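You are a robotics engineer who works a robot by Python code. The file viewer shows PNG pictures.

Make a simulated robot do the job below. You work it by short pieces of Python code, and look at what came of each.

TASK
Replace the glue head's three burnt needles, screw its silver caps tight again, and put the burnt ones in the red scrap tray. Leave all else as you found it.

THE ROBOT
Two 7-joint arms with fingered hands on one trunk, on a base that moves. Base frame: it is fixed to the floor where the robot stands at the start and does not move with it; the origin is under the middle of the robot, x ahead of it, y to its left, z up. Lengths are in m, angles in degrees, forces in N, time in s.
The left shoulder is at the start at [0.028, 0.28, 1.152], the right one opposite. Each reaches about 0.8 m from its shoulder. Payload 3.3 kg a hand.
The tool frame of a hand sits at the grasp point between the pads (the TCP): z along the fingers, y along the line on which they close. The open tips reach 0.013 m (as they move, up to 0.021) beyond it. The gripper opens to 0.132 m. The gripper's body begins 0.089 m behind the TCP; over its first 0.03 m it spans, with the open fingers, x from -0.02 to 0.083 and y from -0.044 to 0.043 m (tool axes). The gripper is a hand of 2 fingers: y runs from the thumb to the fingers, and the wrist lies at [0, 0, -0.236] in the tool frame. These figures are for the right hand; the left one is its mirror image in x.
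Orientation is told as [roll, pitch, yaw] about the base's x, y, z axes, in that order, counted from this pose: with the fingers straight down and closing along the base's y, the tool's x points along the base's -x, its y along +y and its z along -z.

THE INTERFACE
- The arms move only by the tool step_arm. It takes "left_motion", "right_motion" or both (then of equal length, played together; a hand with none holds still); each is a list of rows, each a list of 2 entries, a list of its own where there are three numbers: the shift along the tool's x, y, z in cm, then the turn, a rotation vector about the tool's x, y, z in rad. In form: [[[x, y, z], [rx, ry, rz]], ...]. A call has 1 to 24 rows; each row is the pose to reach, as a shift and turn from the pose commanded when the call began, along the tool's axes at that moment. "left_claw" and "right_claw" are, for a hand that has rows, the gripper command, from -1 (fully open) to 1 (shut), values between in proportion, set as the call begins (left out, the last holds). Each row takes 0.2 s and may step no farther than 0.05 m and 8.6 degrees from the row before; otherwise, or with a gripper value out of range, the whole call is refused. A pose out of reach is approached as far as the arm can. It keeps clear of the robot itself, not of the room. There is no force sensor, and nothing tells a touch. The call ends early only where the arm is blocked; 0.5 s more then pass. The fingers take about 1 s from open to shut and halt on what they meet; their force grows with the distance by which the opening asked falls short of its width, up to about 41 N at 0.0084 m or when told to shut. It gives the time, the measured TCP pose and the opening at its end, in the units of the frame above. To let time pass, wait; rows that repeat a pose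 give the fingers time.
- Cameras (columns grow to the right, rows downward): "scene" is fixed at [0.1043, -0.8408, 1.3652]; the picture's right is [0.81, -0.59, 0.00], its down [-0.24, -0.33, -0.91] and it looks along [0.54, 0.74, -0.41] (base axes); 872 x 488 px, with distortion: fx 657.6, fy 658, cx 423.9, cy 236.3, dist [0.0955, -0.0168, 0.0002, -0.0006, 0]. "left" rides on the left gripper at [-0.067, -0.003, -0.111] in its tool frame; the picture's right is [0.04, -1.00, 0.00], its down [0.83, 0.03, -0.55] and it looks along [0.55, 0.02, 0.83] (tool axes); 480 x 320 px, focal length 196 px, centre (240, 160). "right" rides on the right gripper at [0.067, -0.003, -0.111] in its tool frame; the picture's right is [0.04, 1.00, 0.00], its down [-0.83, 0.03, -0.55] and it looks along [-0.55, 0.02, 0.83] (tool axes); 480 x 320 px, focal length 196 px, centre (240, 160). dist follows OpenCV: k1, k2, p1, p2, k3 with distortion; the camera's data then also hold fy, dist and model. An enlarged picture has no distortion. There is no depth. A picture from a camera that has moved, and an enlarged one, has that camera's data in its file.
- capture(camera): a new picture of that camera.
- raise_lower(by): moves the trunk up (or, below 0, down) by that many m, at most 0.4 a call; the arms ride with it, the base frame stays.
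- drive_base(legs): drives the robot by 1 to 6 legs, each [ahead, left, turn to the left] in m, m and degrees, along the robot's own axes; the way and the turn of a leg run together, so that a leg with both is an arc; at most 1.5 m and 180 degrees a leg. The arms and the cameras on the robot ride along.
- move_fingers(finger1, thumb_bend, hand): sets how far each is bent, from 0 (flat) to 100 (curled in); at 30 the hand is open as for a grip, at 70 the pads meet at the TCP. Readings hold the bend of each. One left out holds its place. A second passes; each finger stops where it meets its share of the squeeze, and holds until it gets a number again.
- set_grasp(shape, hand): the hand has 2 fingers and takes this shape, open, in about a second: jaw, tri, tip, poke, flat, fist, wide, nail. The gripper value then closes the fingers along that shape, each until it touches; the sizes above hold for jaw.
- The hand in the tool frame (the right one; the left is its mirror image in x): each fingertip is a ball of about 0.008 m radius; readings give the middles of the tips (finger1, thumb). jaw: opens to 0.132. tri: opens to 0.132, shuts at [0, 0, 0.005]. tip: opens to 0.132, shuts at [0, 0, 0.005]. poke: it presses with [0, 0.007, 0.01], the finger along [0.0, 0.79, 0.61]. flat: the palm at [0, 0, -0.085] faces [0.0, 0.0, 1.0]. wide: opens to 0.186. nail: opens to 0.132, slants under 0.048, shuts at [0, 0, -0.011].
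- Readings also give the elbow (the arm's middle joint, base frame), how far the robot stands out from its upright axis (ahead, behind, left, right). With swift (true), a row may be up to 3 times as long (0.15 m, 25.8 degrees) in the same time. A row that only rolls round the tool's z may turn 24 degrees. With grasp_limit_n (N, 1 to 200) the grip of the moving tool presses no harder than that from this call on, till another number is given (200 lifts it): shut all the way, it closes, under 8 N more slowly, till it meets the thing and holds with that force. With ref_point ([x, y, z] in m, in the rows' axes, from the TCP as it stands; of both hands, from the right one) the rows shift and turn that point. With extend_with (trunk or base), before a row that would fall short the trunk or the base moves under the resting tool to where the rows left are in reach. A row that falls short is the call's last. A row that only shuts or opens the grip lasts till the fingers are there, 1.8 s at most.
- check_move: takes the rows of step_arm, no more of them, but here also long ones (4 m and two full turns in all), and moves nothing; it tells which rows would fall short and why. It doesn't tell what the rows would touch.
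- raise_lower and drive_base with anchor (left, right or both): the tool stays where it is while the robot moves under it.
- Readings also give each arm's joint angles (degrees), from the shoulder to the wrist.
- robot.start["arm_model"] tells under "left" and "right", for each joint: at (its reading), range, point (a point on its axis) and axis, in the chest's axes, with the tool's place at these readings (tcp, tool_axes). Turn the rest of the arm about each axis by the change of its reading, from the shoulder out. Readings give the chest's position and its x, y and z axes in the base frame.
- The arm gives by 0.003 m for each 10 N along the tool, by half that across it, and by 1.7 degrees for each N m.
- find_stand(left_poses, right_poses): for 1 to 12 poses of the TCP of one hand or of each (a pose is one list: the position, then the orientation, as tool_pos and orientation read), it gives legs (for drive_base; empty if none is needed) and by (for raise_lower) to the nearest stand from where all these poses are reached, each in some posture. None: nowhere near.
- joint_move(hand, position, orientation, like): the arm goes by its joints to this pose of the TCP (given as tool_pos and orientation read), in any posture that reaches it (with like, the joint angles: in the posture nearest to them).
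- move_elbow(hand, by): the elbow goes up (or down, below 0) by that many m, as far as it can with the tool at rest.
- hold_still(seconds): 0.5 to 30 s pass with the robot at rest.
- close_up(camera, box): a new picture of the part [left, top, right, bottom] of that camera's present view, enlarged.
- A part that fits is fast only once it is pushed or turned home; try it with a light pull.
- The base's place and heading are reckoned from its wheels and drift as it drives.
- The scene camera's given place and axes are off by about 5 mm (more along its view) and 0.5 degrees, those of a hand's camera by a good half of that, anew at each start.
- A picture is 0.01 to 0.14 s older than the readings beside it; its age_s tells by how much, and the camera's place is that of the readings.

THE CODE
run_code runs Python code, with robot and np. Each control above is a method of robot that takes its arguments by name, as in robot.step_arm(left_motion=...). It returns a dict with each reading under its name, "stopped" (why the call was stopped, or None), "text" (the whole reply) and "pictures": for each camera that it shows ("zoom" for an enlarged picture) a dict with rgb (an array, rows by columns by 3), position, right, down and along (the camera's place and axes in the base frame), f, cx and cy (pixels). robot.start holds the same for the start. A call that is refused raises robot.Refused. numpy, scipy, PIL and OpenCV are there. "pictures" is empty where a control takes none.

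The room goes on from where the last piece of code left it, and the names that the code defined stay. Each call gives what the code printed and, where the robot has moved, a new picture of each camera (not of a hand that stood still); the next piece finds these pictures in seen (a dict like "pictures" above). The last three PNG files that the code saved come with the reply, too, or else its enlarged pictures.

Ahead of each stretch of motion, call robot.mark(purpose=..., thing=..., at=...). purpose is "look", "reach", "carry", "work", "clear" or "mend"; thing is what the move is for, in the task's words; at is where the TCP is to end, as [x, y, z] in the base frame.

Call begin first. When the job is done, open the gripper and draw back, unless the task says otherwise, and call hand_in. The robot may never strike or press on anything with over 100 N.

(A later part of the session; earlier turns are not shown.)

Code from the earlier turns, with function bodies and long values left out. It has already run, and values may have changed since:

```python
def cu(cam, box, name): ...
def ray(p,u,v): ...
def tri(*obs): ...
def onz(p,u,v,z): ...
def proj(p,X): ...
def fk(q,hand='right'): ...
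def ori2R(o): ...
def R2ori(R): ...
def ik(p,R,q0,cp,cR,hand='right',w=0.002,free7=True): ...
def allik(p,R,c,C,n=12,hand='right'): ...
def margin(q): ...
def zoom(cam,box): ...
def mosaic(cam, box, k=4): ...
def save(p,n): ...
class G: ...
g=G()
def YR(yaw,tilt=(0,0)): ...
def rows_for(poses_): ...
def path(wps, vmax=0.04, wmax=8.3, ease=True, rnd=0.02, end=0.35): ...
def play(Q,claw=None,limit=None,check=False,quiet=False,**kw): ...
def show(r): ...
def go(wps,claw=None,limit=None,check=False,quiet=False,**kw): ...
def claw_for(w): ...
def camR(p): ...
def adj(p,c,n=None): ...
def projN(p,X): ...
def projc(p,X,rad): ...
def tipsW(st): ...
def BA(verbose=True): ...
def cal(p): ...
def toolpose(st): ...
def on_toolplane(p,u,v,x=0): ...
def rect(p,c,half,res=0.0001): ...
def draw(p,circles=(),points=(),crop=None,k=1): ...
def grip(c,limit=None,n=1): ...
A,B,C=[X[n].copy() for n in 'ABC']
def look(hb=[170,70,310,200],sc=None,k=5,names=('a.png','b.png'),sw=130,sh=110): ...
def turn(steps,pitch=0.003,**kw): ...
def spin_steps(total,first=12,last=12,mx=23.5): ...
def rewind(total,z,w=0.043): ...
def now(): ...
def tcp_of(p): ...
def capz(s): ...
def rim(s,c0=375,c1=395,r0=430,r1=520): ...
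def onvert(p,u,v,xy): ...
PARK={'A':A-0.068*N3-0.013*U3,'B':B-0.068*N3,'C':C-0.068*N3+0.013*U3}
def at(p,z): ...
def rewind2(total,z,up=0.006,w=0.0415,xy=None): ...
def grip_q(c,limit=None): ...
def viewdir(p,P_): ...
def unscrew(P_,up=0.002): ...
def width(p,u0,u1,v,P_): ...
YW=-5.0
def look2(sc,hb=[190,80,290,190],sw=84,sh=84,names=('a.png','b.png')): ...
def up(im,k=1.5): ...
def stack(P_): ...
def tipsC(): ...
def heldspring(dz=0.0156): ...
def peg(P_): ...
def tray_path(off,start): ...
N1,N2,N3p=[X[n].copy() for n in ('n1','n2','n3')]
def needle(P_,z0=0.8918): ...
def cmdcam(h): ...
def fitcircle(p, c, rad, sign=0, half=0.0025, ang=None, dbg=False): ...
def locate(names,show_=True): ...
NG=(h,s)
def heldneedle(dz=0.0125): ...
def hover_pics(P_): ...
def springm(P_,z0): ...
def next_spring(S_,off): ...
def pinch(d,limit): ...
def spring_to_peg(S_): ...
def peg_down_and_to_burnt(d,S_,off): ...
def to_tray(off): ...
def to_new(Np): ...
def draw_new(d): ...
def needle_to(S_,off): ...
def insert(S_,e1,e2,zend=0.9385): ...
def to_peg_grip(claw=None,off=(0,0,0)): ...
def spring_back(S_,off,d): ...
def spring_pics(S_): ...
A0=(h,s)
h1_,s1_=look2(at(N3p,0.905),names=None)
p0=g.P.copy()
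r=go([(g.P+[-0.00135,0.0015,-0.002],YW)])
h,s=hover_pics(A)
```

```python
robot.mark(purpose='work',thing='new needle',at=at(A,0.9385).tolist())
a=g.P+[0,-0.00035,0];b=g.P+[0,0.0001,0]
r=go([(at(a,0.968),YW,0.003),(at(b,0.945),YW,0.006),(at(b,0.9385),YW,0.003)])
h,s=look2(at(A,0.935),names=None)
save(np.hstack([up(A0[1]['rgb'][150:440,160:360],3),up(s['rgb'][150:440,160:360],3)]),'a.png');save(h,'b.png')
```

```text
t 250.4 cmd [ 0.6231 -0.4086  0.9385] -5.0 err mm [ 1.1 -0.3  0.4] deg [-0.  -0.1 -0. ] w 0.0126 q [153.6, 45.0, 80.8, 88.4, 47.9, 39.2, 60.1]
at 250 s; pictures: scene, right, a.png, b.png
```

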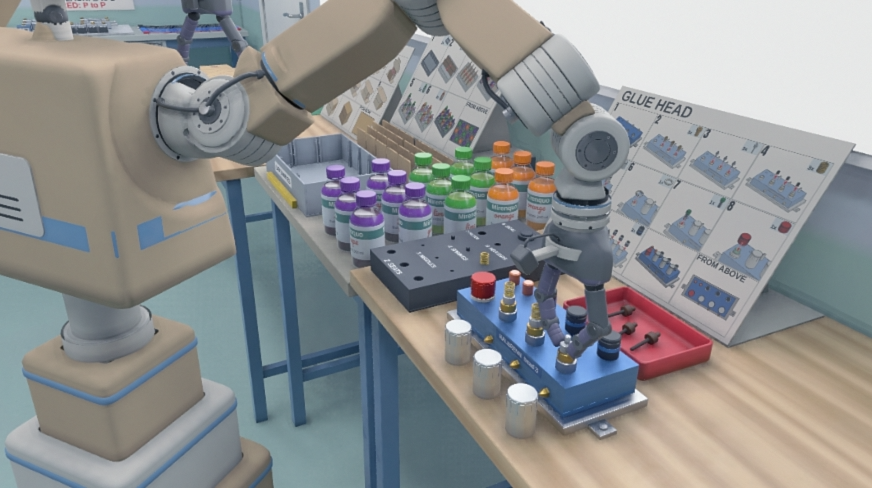

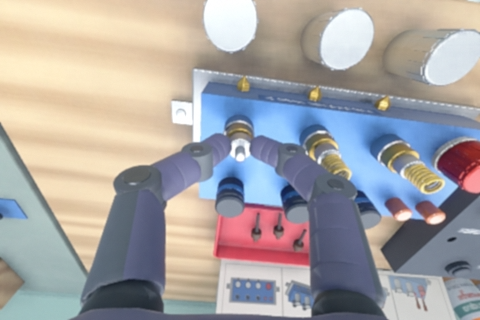

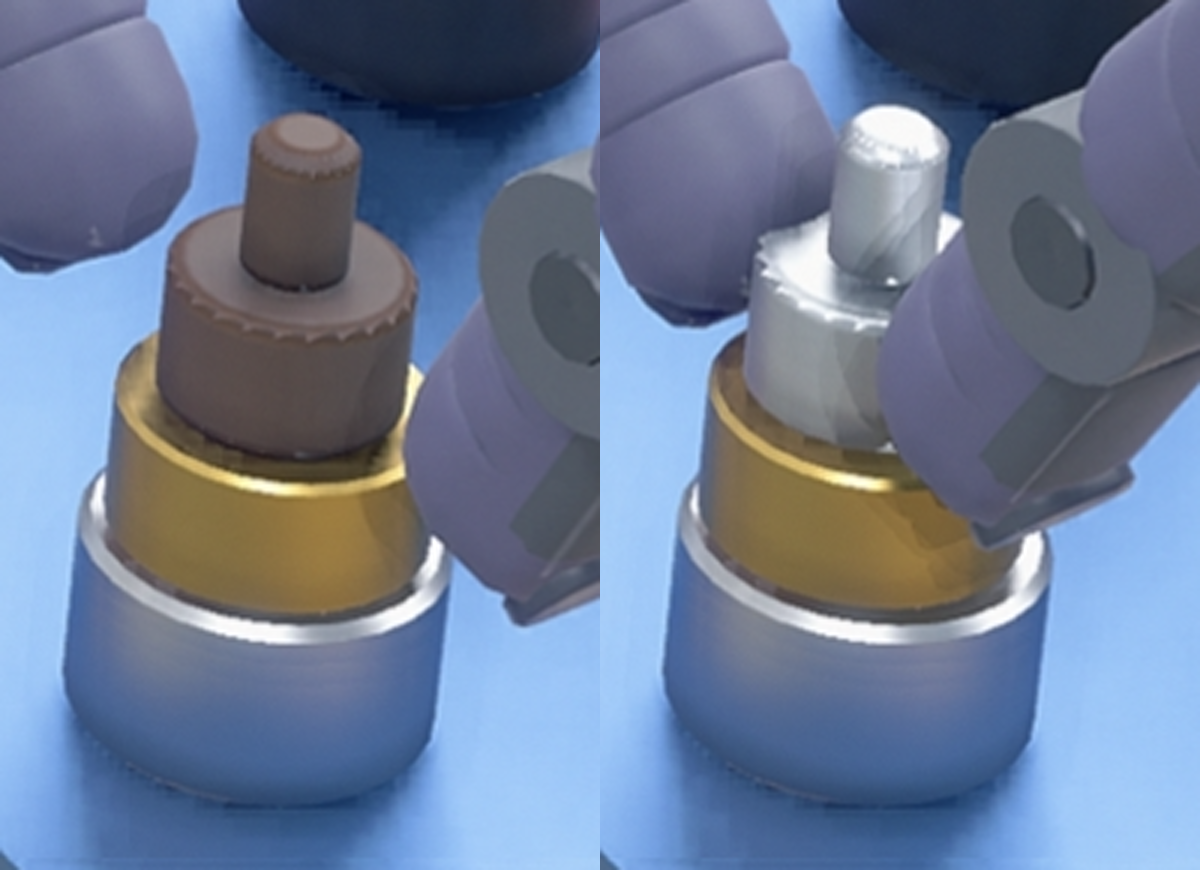

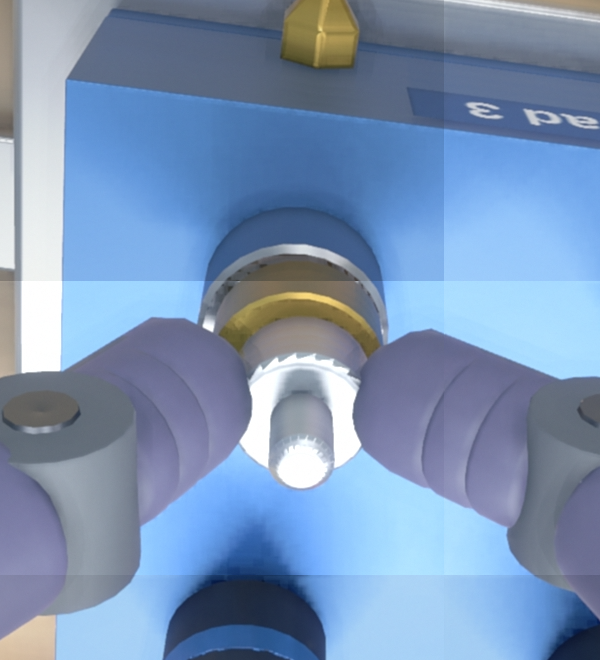

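```python
robot.mark(purpose='clear',thing='new needle',at=at(A,0.97).tolist())
grip(claw_for(0.028))
h,s=to_peg_grip(off=(-0.0002,0,0))
h2,s2=look2(at(A,0.935),names=None)
save(np.hstack([up(A0[1]['rgb'][150:440,160:360],2),up(s2['rgb'][150:440,160:360],2)]),'c.png')
```

```text
t 251.3 cmd [ 0.6231 -0.4086  0.9385] -5.0 err mm [-0.3  0.6 -0.8] deg [ 0.1 -0.1  0. ] w 0.0297 q [153.5, 45.1, 80.9, 88.5, 47.9, 39.0, 60.1]
t 254.6 cmd [ 0.7427 -0.1292  0.908 ] -5.0 err mm [ 1.  -0.6  0.2] deg [ 0.1 -0.  -0. ] w 0.0298 q [131.1, 6.3, 116.7, 112.4, 47.1, 24.6, 94.0]
at 255 s; pictures: scene, right, a.png, b.png, c.png
```

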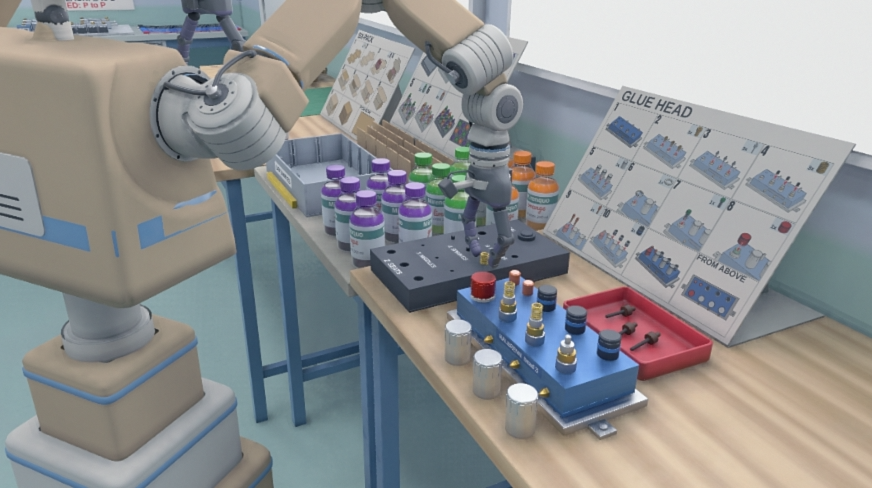

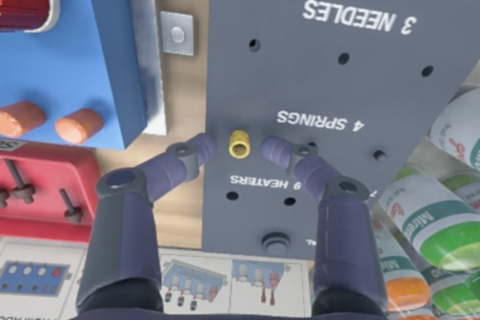

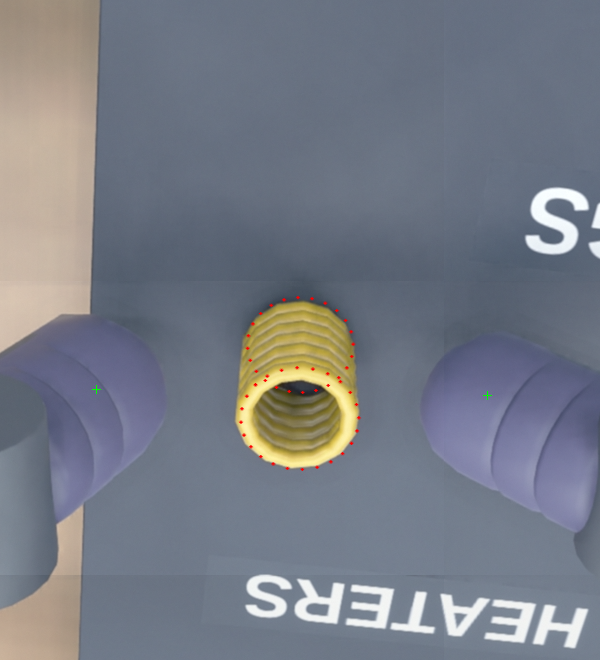

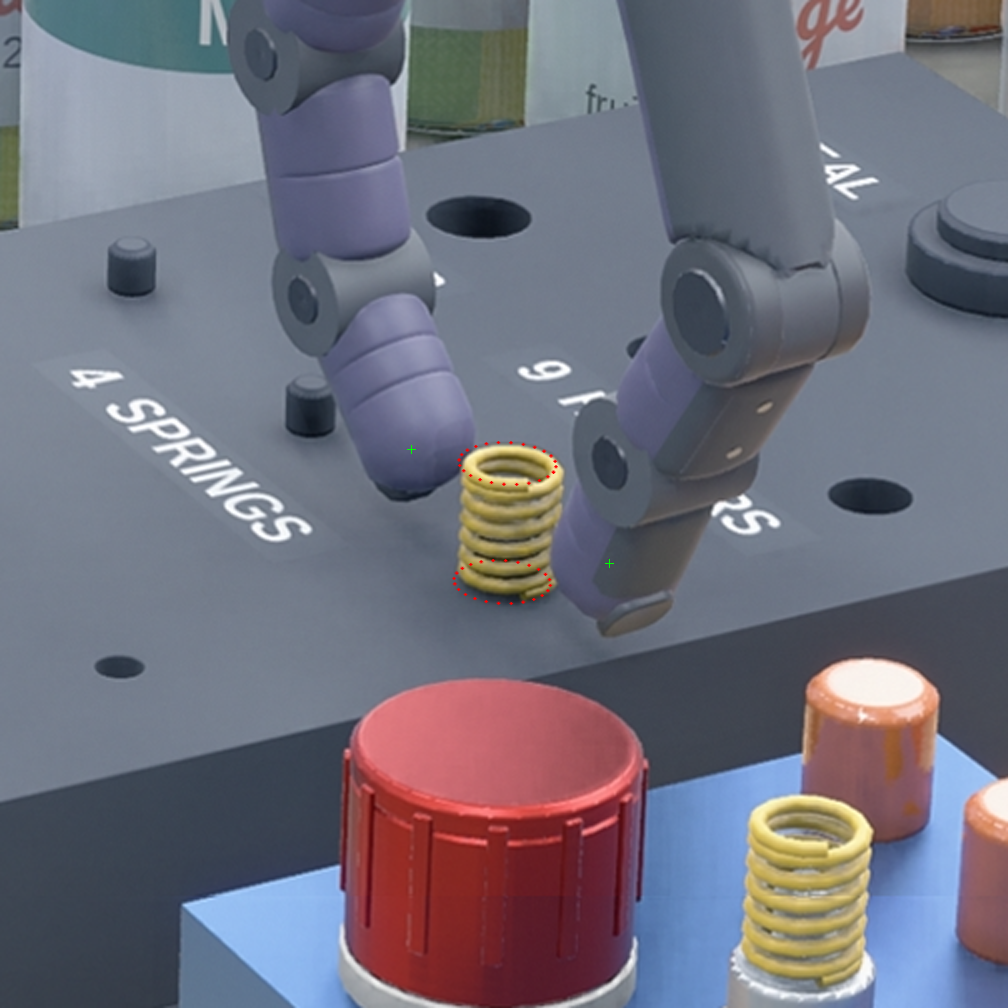

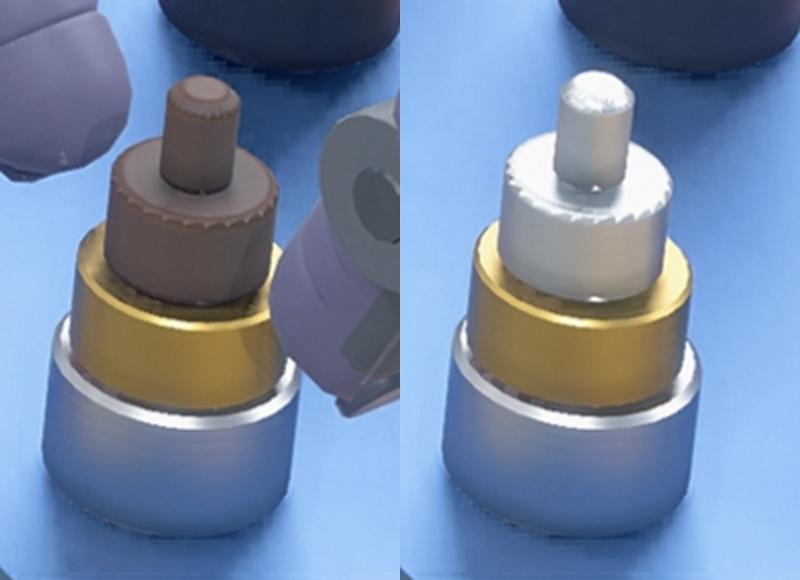

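```python
h,s=spring_back(A,np.array([-0.0002,0.0012,0]),[0,0,-0.0003])
```

```text
t 257.0 cmd [ 0.7427 -0.1292  0.9077] -5.0 err mm [ 1.  -0.8  0.8] deg [ 0.1 -0.1  0. ] w 0.0098 q [131.1, 6.3, 116.7, 112.4, 47.1, 24.6, 93.9]
t 260.6 cmd [ 0.6245 -0.4087  0.967 ] -5.0 err mm [-0.2 -0.2 -1.4] deg [ 0.1 -0.1  0. ] w 0.0096 q [156.0, 42.7, 78.2, 86.6, 50.3, 43.2, 62.1]
at 261 s; pictures: scene, right, a.png, b.png
```

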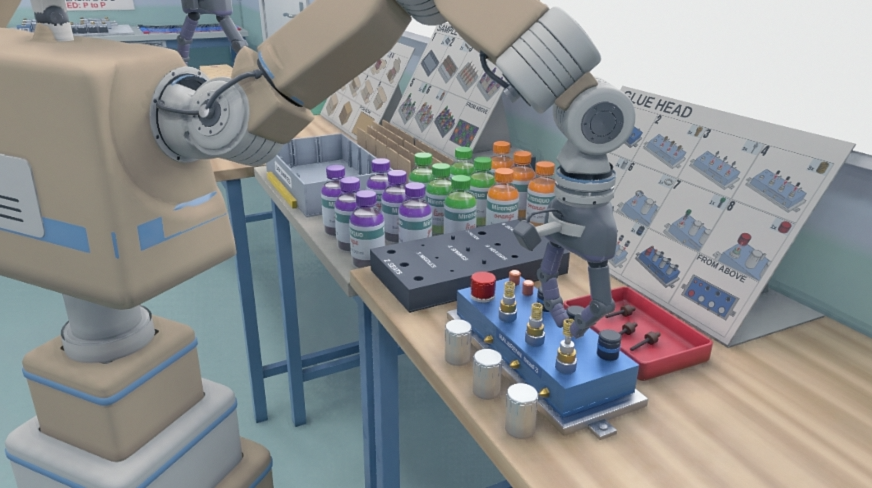

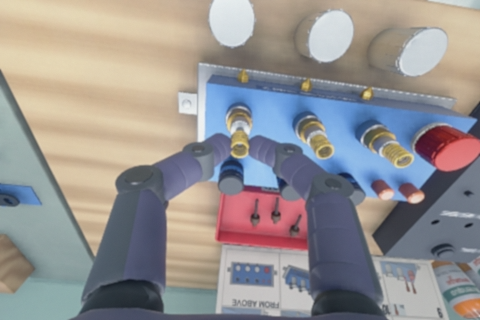

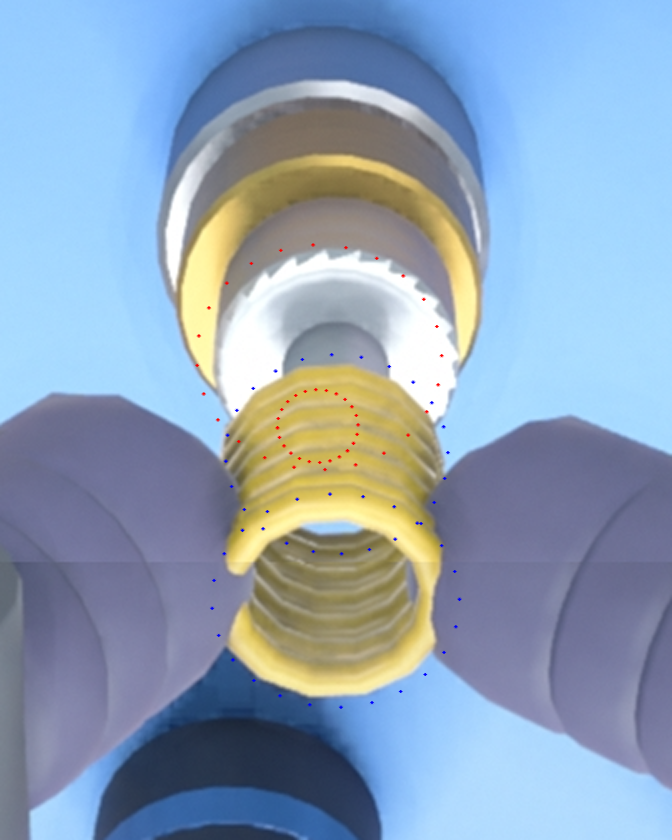

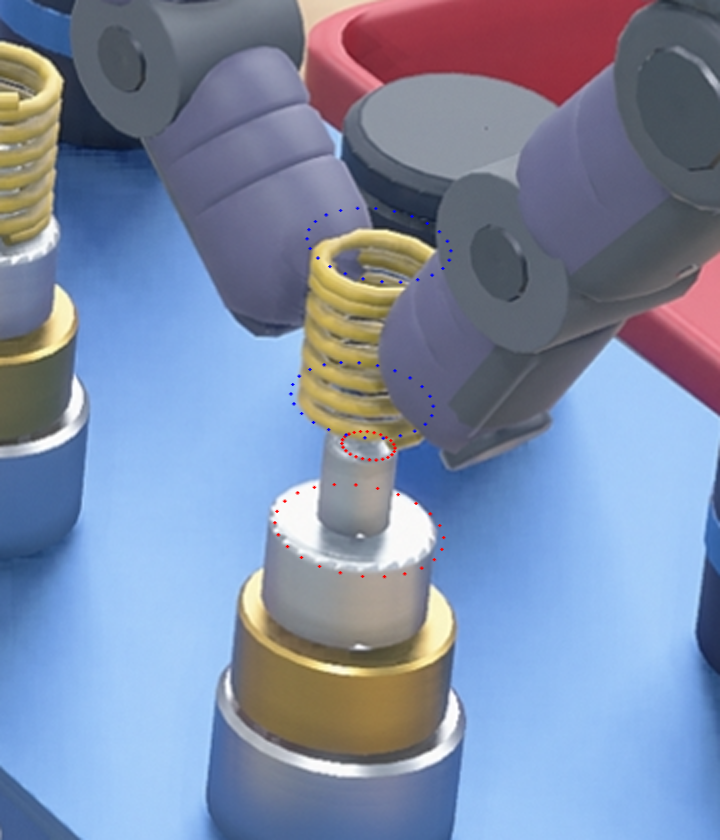

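```python
r=go([(at(g.P,0.9545),YW,0.0045)])
h,s=look2(at(A,0.945))
```

```text
t 261.8 cmd [ 0.6245 -0.4087  0.9545] -5.0 err mm [ 0.8 -0.5  0.1] deg [ 0.1 -0.1  0. ] w 0.0096 q [154.7, 43.6, 79.3, 87.2, 49.7, 41.5, 61.7]
at 262 s; pictures: scene, right, a.png, b.png
```

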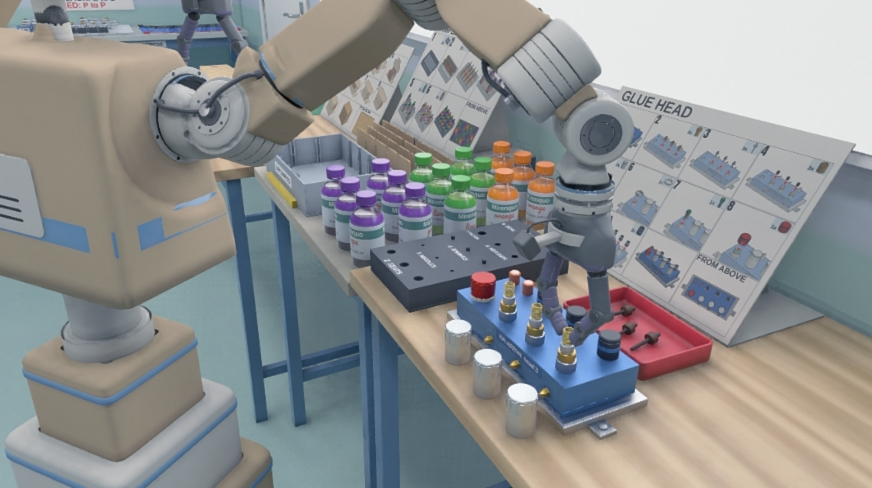

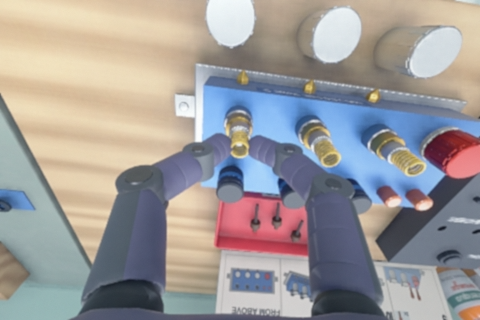

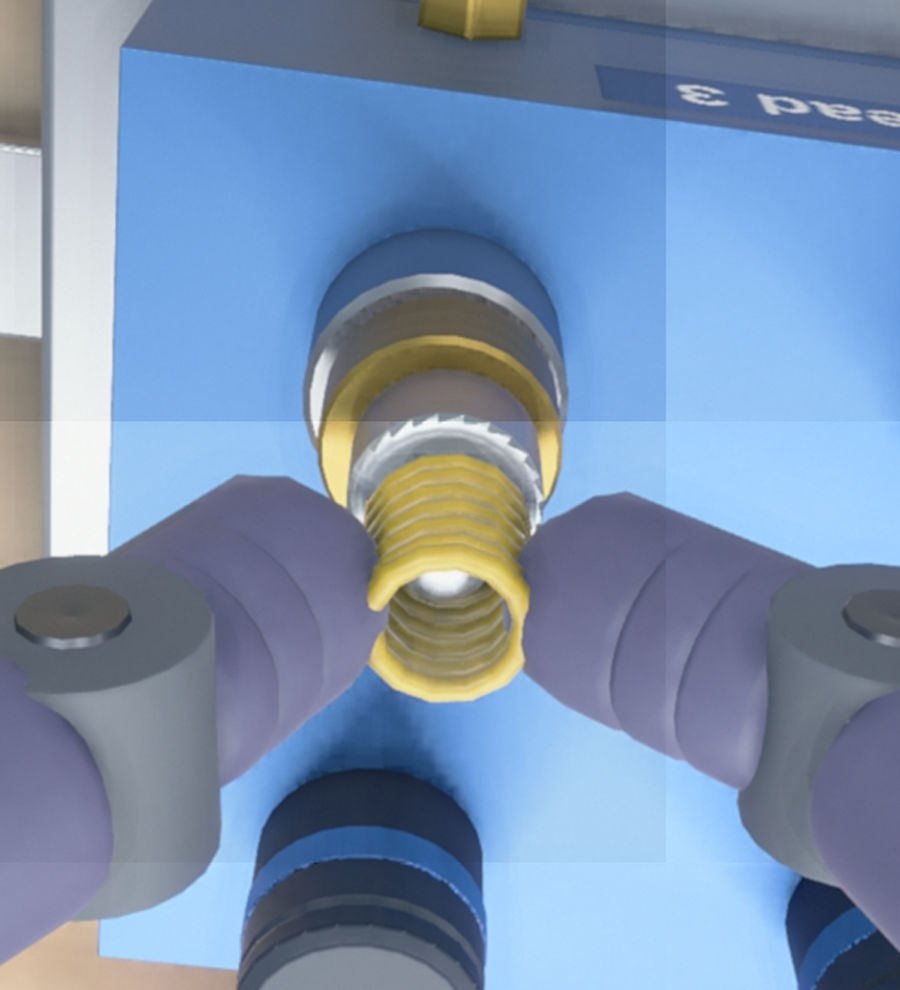

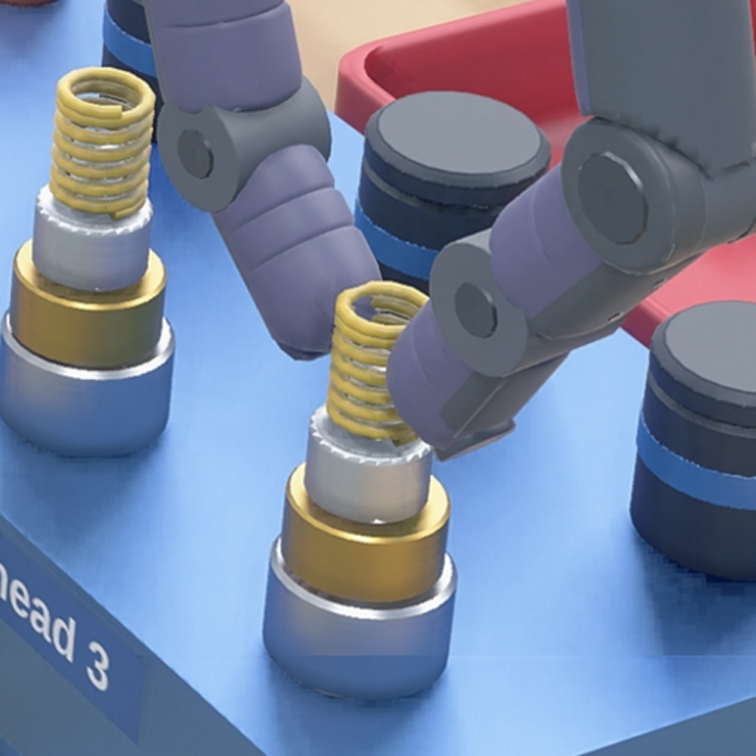

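```python
SP=mosaic('scene',[432,310,550,445],6)
HP=cmdcam(mosaic('right',[190,0,480,100],4))
ZC=0.9020
CAPP={}
for n in 'ABC':
    c=at(PARK[n],ZC)
    o1=fitcircle(SP,c,0.0152,sign=-1,half=0.004);o2=fitcircle(HP,c,0.0152,sign=-1,half=0.004)
    print(n,PARK[n],o1,o2)
    CAPP[n]=o1[0]
save(draw(SP,[(CAPP[n],0.0152) for n in 'ABC']+[(at(CAPP[n],0.851),0.016) for n in 'ABC']),'a.png');save(draw(HP,[(CAPP[n],0.0152) for n in 'ABC']),'b.png')
```

```text
A [ 0.5555 -0.411   0.9612] (array([ 0.5541, -0.4119,  0.902 ]), np.float64(0.016137429119311198), np.float64(0.6458333333333334)) (array([ 0.5525, -0.4122,  0.902 ]), np.float64(0.016159488374058832), np.float64(0.65625))
B [ 0.5683 -0.3372  0.961 ] (array([ 0.5674, -0.3385,  0.902 ]), np.float64(0.016887177092223017), np.float64(0.5833333333333334)) (array([ 0.5665, -0.3378,  0.902 ]), np.float64(0.01628358390501447), np.float64(0.875))
C [ 0.5812 -0.2634  0.961 ] (array([ 0.5813, -0.2642,  0.902 ]), np.float64(0.016911736356058294), np.float64(0.4375)) (array([ 0.5805, -0.2633,  0.902 ]), np.float64(0.016693801977561654), np.float64(0.6458333333333334))
at 262 s; pictures: a.png, b.png
```

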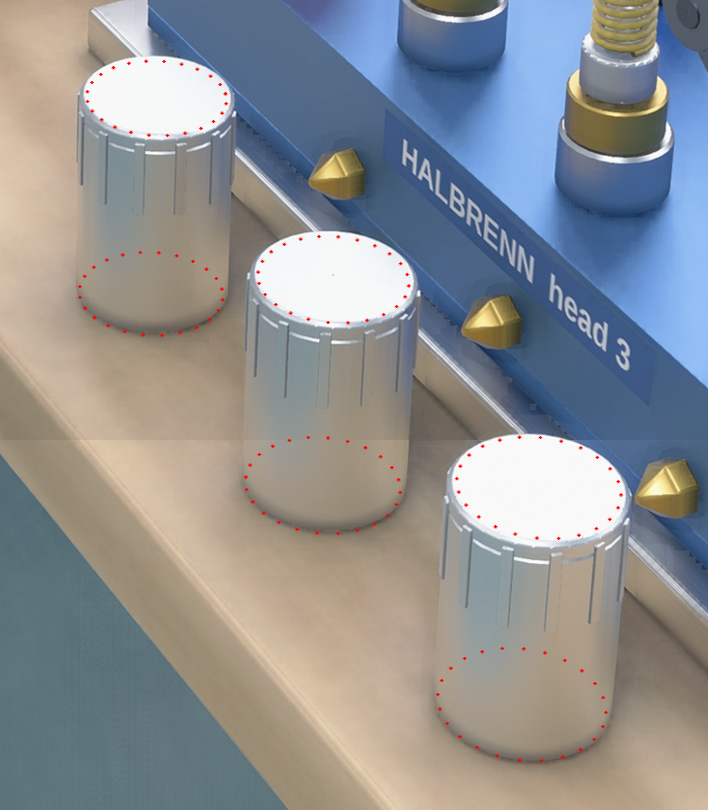

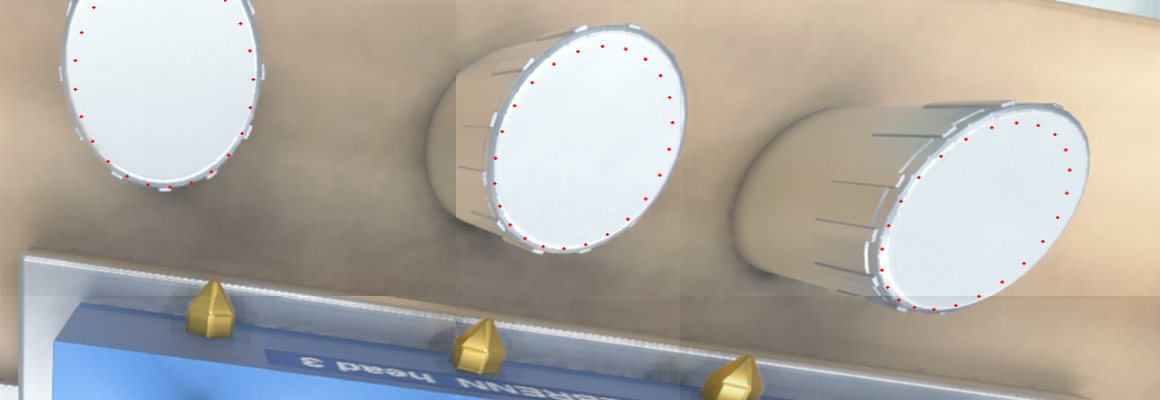

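```python
CAPP={'A':np.array([0.5537,-0.4118,ZC]),'B':np.array([0.5671,-0.338,ZC]),'C':np.array([0.581,-0.2636,ZC])}
robot.mark(purpose='clear',thing='spring',at=at(g.P,0.98).tolist())
grip(claw_for(0.03))
T=CAPP['A'];p0=g.P.copy()
robot.mark(purpose='reach',thing='silver cap',at=at(T,0.897).tolist())
r=go([(at(p0,0.976),YW,0.013),(at(0.8*p0+0.2*T,0.984),YW,0.022),(at(0.15*p0+0.85*T,0.975),YW,0.03),(at(T,0.95),YW,0.03),(at(T,0.92),YW,0.025),(at(T,0.897),YW,0.011)],claw=claw_for(0.047))
def cap_pics(zt,P_=None):
    P_=g.P if P_ is None else P_
    h,s=look2(at(P_,zt-0.02),hb=[190,80,290,190],sw=100,sh=100,names=None)
    m=[(at(g.P,zt-0.001),0.0165),(at(g.P,zt-0.051),0.0165)]
    save(draw(h,m,tipsC()),'a.png');save(draw(s,m,tipsC()),'b.png');return h,s
h,s=cap_pics(ZC)
hh,ss=look2(at(B,0.935),sw=110,sh=110,names=None);save(ss,'c.png')
```

```text
t 262.9 cmd [ 0.6245 -0.4087  0.9545] -5.0 err mm [ 0.9 -0.6  0. ] deg [ 0.1 -0.1  0. ] w 0.0308 q [154.7, 43.6, 79.3, 87.2, 49.7, 41.5, 61.7]
t 265.3 cmd [ 0.5537 -0.4118  0.897 ] -5.0 err mm [ 0.7 -0.4 -1.6] deg [ 0.1 -0.1  0. ] w 0.0472 q [150.4, 51.2, 73.3, 97.2, 52.1, 27.7, 49.3]
at 265 s; pictures: scene, right, a.png, b.png, c.png
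```

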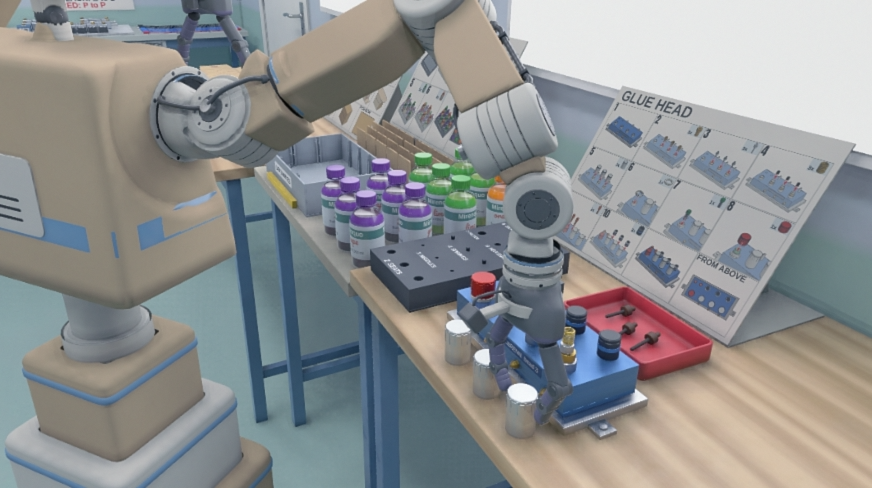

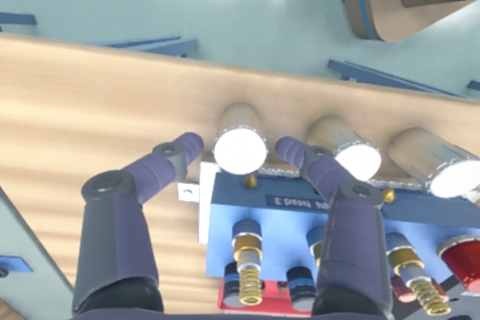

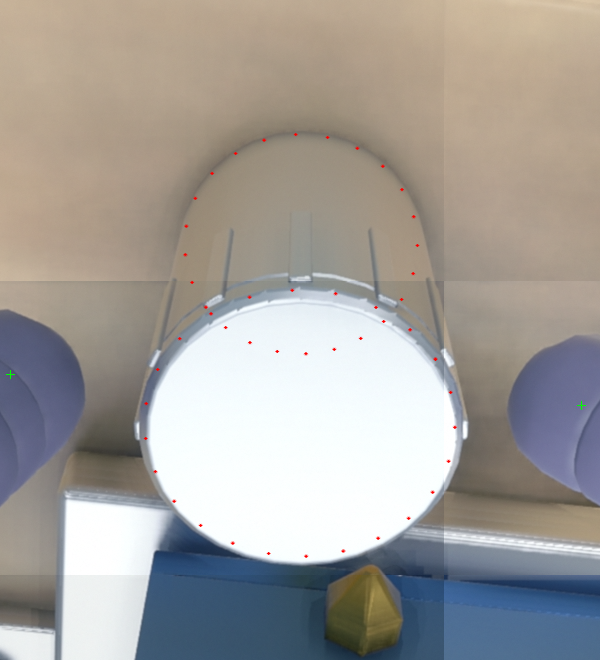

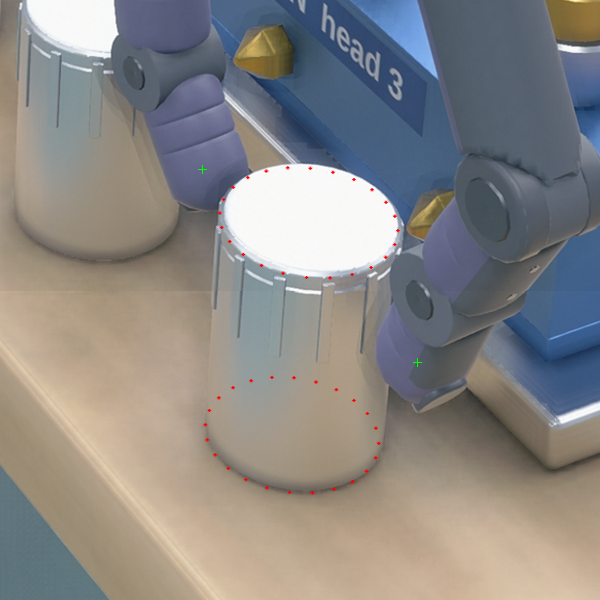

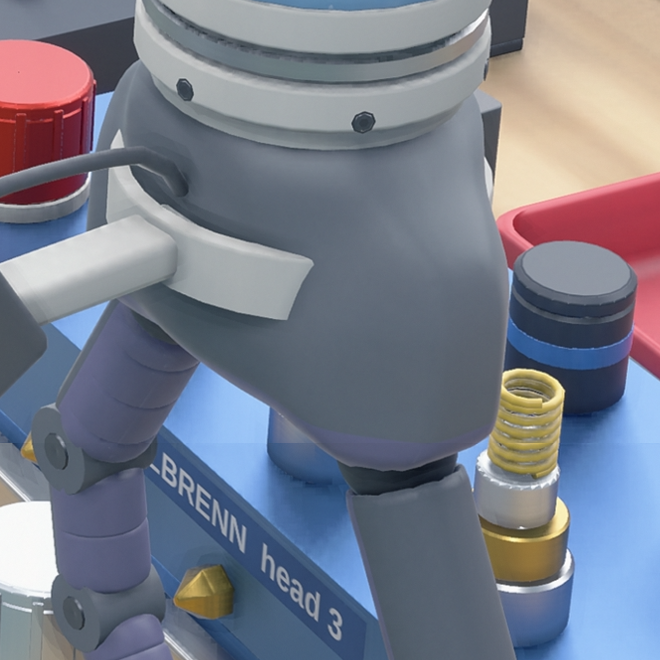

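```python
def cap_to(S_,off,yaw_end=None,zh=1.006):
    grip(1.0,limit=15)
    robot.mark(purpose='carry',thing='silver cap',at=at(S_,0.961).tolist())
    p0=g.P.copy();T=S_+off;y0=g.yaw;y1=y0 if yaw_end is None else yaw_end
    r=go([(at(p0,0.91),y0,0.01),(at(p0,0.985),y0,0.032),(at(0.85*p0+0.15*T,1.018),y0+0.3*(y1-y0),0.03),(at(0.12*p0+0.88*T,1.024),y0+0.85*(y1-y0),0.028),(at(T,1.017),y1,0.012),(at(T,zh),y1,0.009)])
    return capover_pics(S_)
def capover_pics(S_):
    h,s=look2(at(S_,0.945),hb=[200,70,280,185],sw=70,sh=100,names=None)
    m=[(g.P-[0,0,0.045],0.0168,(0,0,255)),(g.P+[0,0,0.005],0.0168,(0,0,255)),(at(S_,0.9166),0.012),(at(S_,0.9272),0.0102)]
    save(draw(h,m,k=2),'a.png');save(draw(s,m,k=2),'b.png');return h,s
h,s=cap_to(A,np.array([-0.0002,0.0006,0]))
```

```text
t 266.7 cmd [ 0.5537 -0.4118  0.897 ] -5.0 err mm [ 0.9 -0.7 -1.8] deg [ 0.1 -0.1  0. ] w 0.0301 q [150.4, 51.2, 73.3, 97.1, 52.0, 27.7, 49.4]
t 269.0 cmd [ 0.6245 -0.4093  1.006 ] -5.0 err mm [ 1.2  0.4 -0.1] deg [ 0.1 -0.1  0. ] w 0.0299 q [158.5, 40.5, 73.7, 82.1, 57.3, 48.6, 67.6]
at 269 s; pictures: scene, right, a.png, b.png
```

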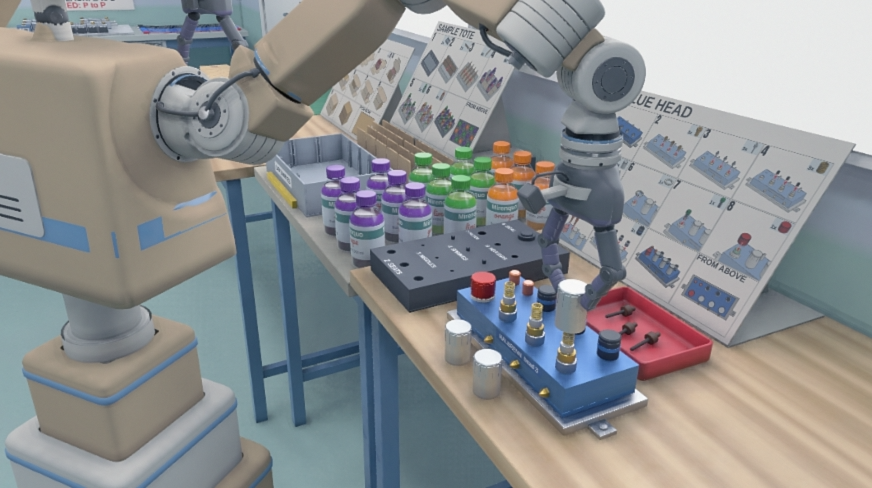

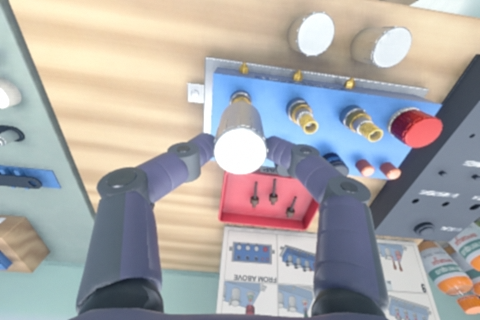

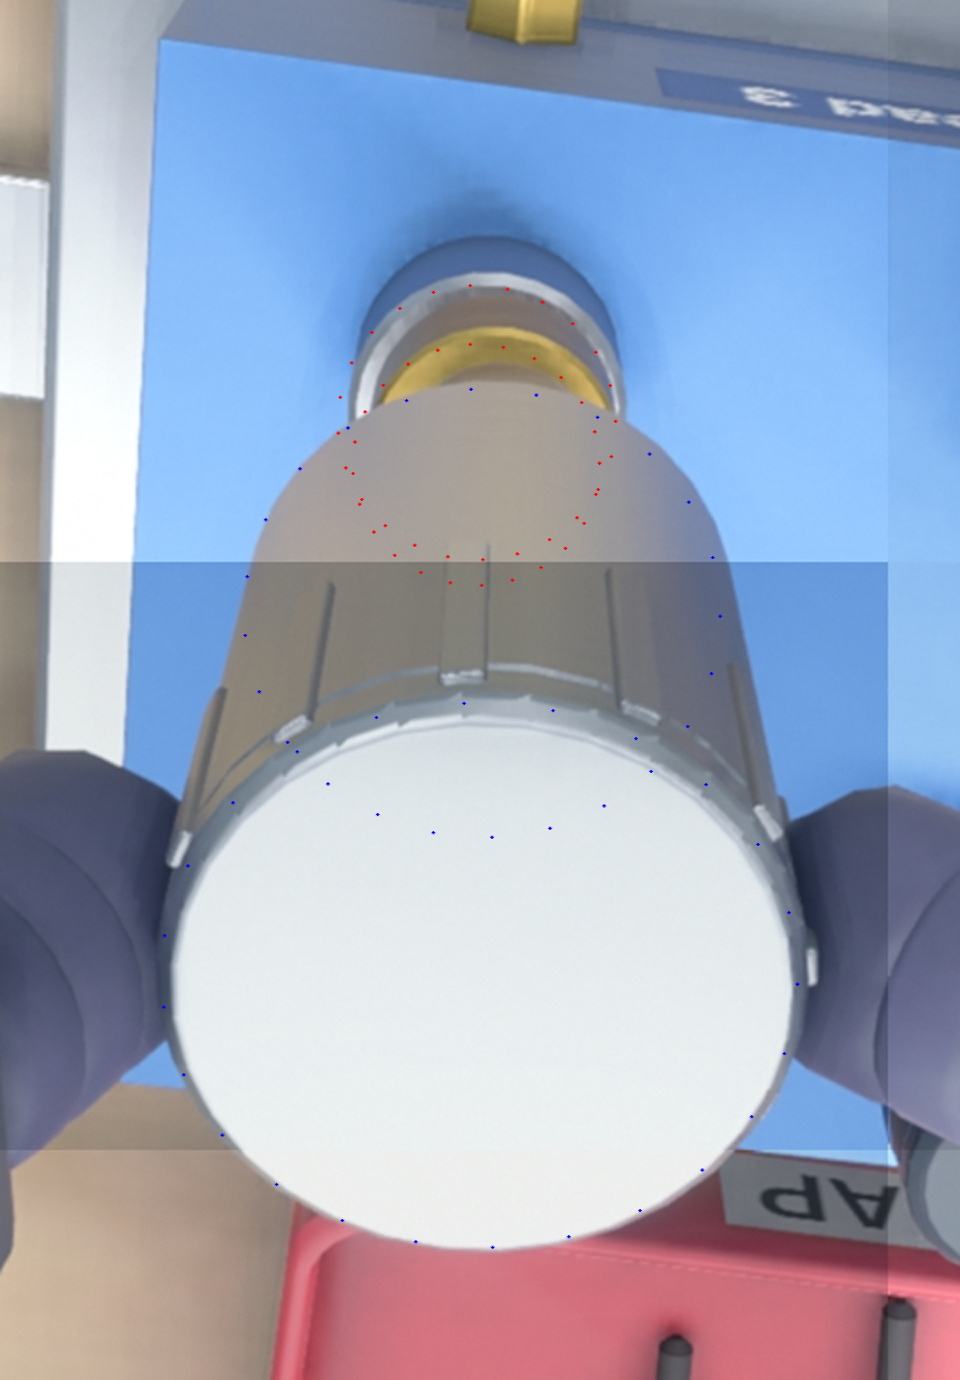

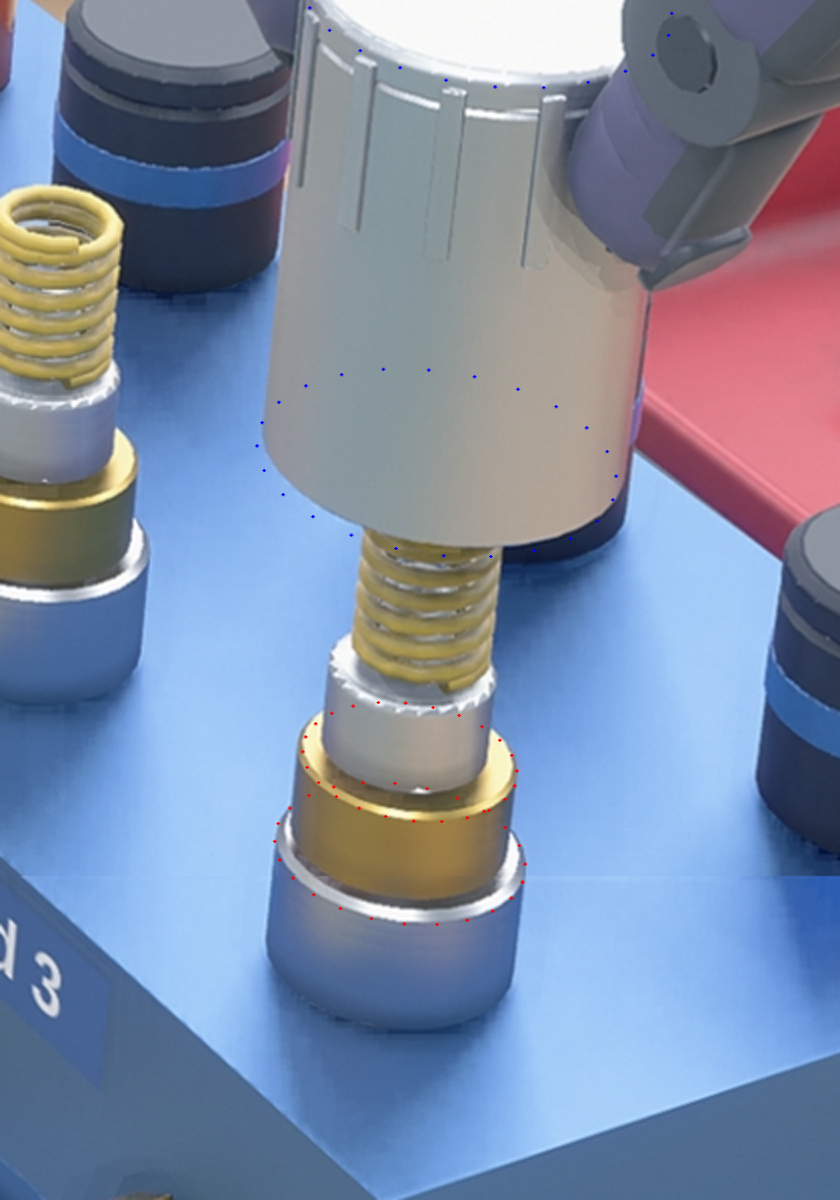

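```python
r=go([(at(g.P,0.975),g.yaw,0.009),(at(g.P,0.959),g.yaw,0.005)])
h,s=look(sc=[A[0],A[1],0.937]);print(rim(s), 'free height was about',498-25.8)
```

```text
t 271.0 cmd [ 0.6245 -0.4093  0.959 ] -5.0 err mm [1.5 0.1 0.2] deg [-0.  -0.1 -0. ] w 0.0299 q [152.6, 44.3, 77.3, 85.6, 54.9, 40.8, 64.5]
472 free height was about 472.2
at 271 s; pictures: scene, right, a.png, b.png
```

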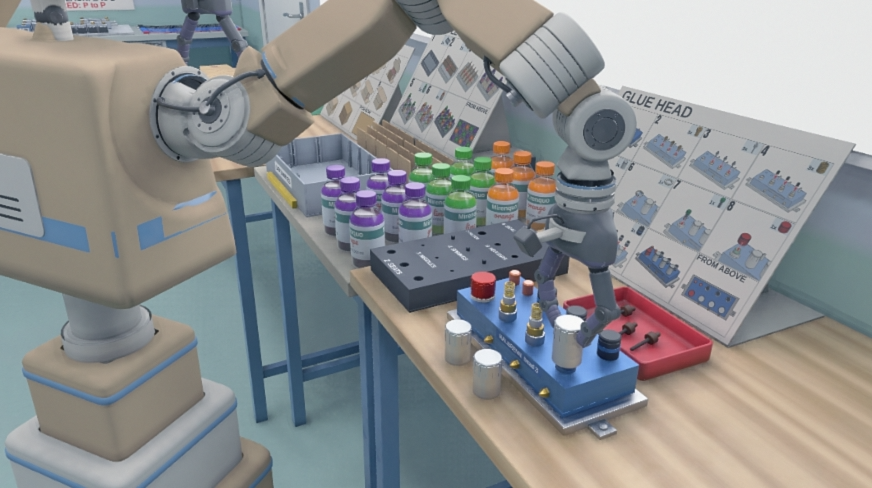

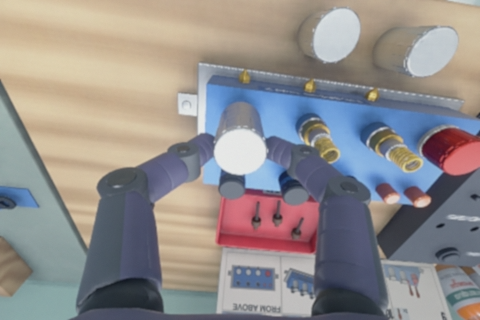

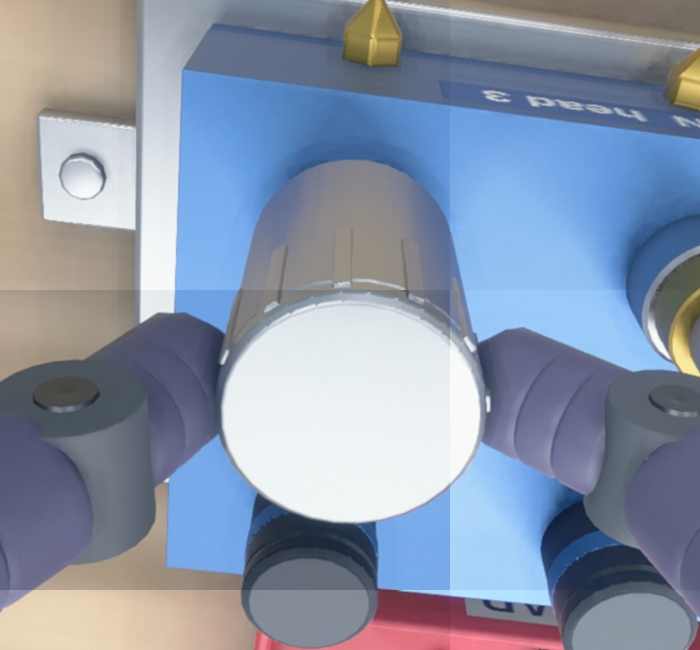

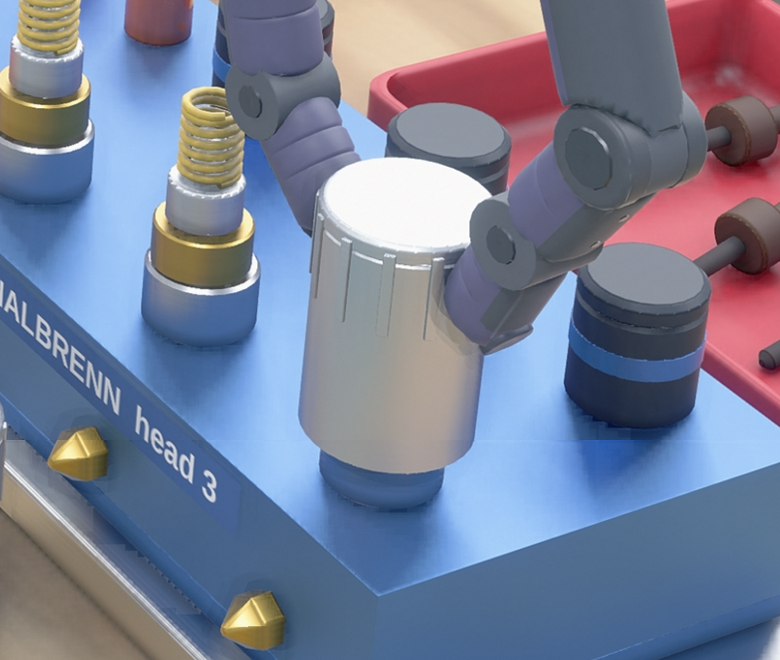

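```python
robot.mark(purpose='work',thing='silver cap',at=at(A,0.955).tolist())
r=turn([-8,-16,-22,-22,-22,-10],pitch=0.004)
h,s=look(sc=[A[0],A[1],0.937]);print(rim(s));totA=100
```

```text
t 272.6 cmd [ 0.6245 -0.4093  0.9579] -105.0 err mm [-1.  -0.7  0.8] deg [ 0.   0.  -0.5] w 0.0298 q [161.6, 41.7, 82.8, 88.9, 37.2, 44.9, 155.7]
474
at 273 s; pictures: scene, right, a.png, b.png
```

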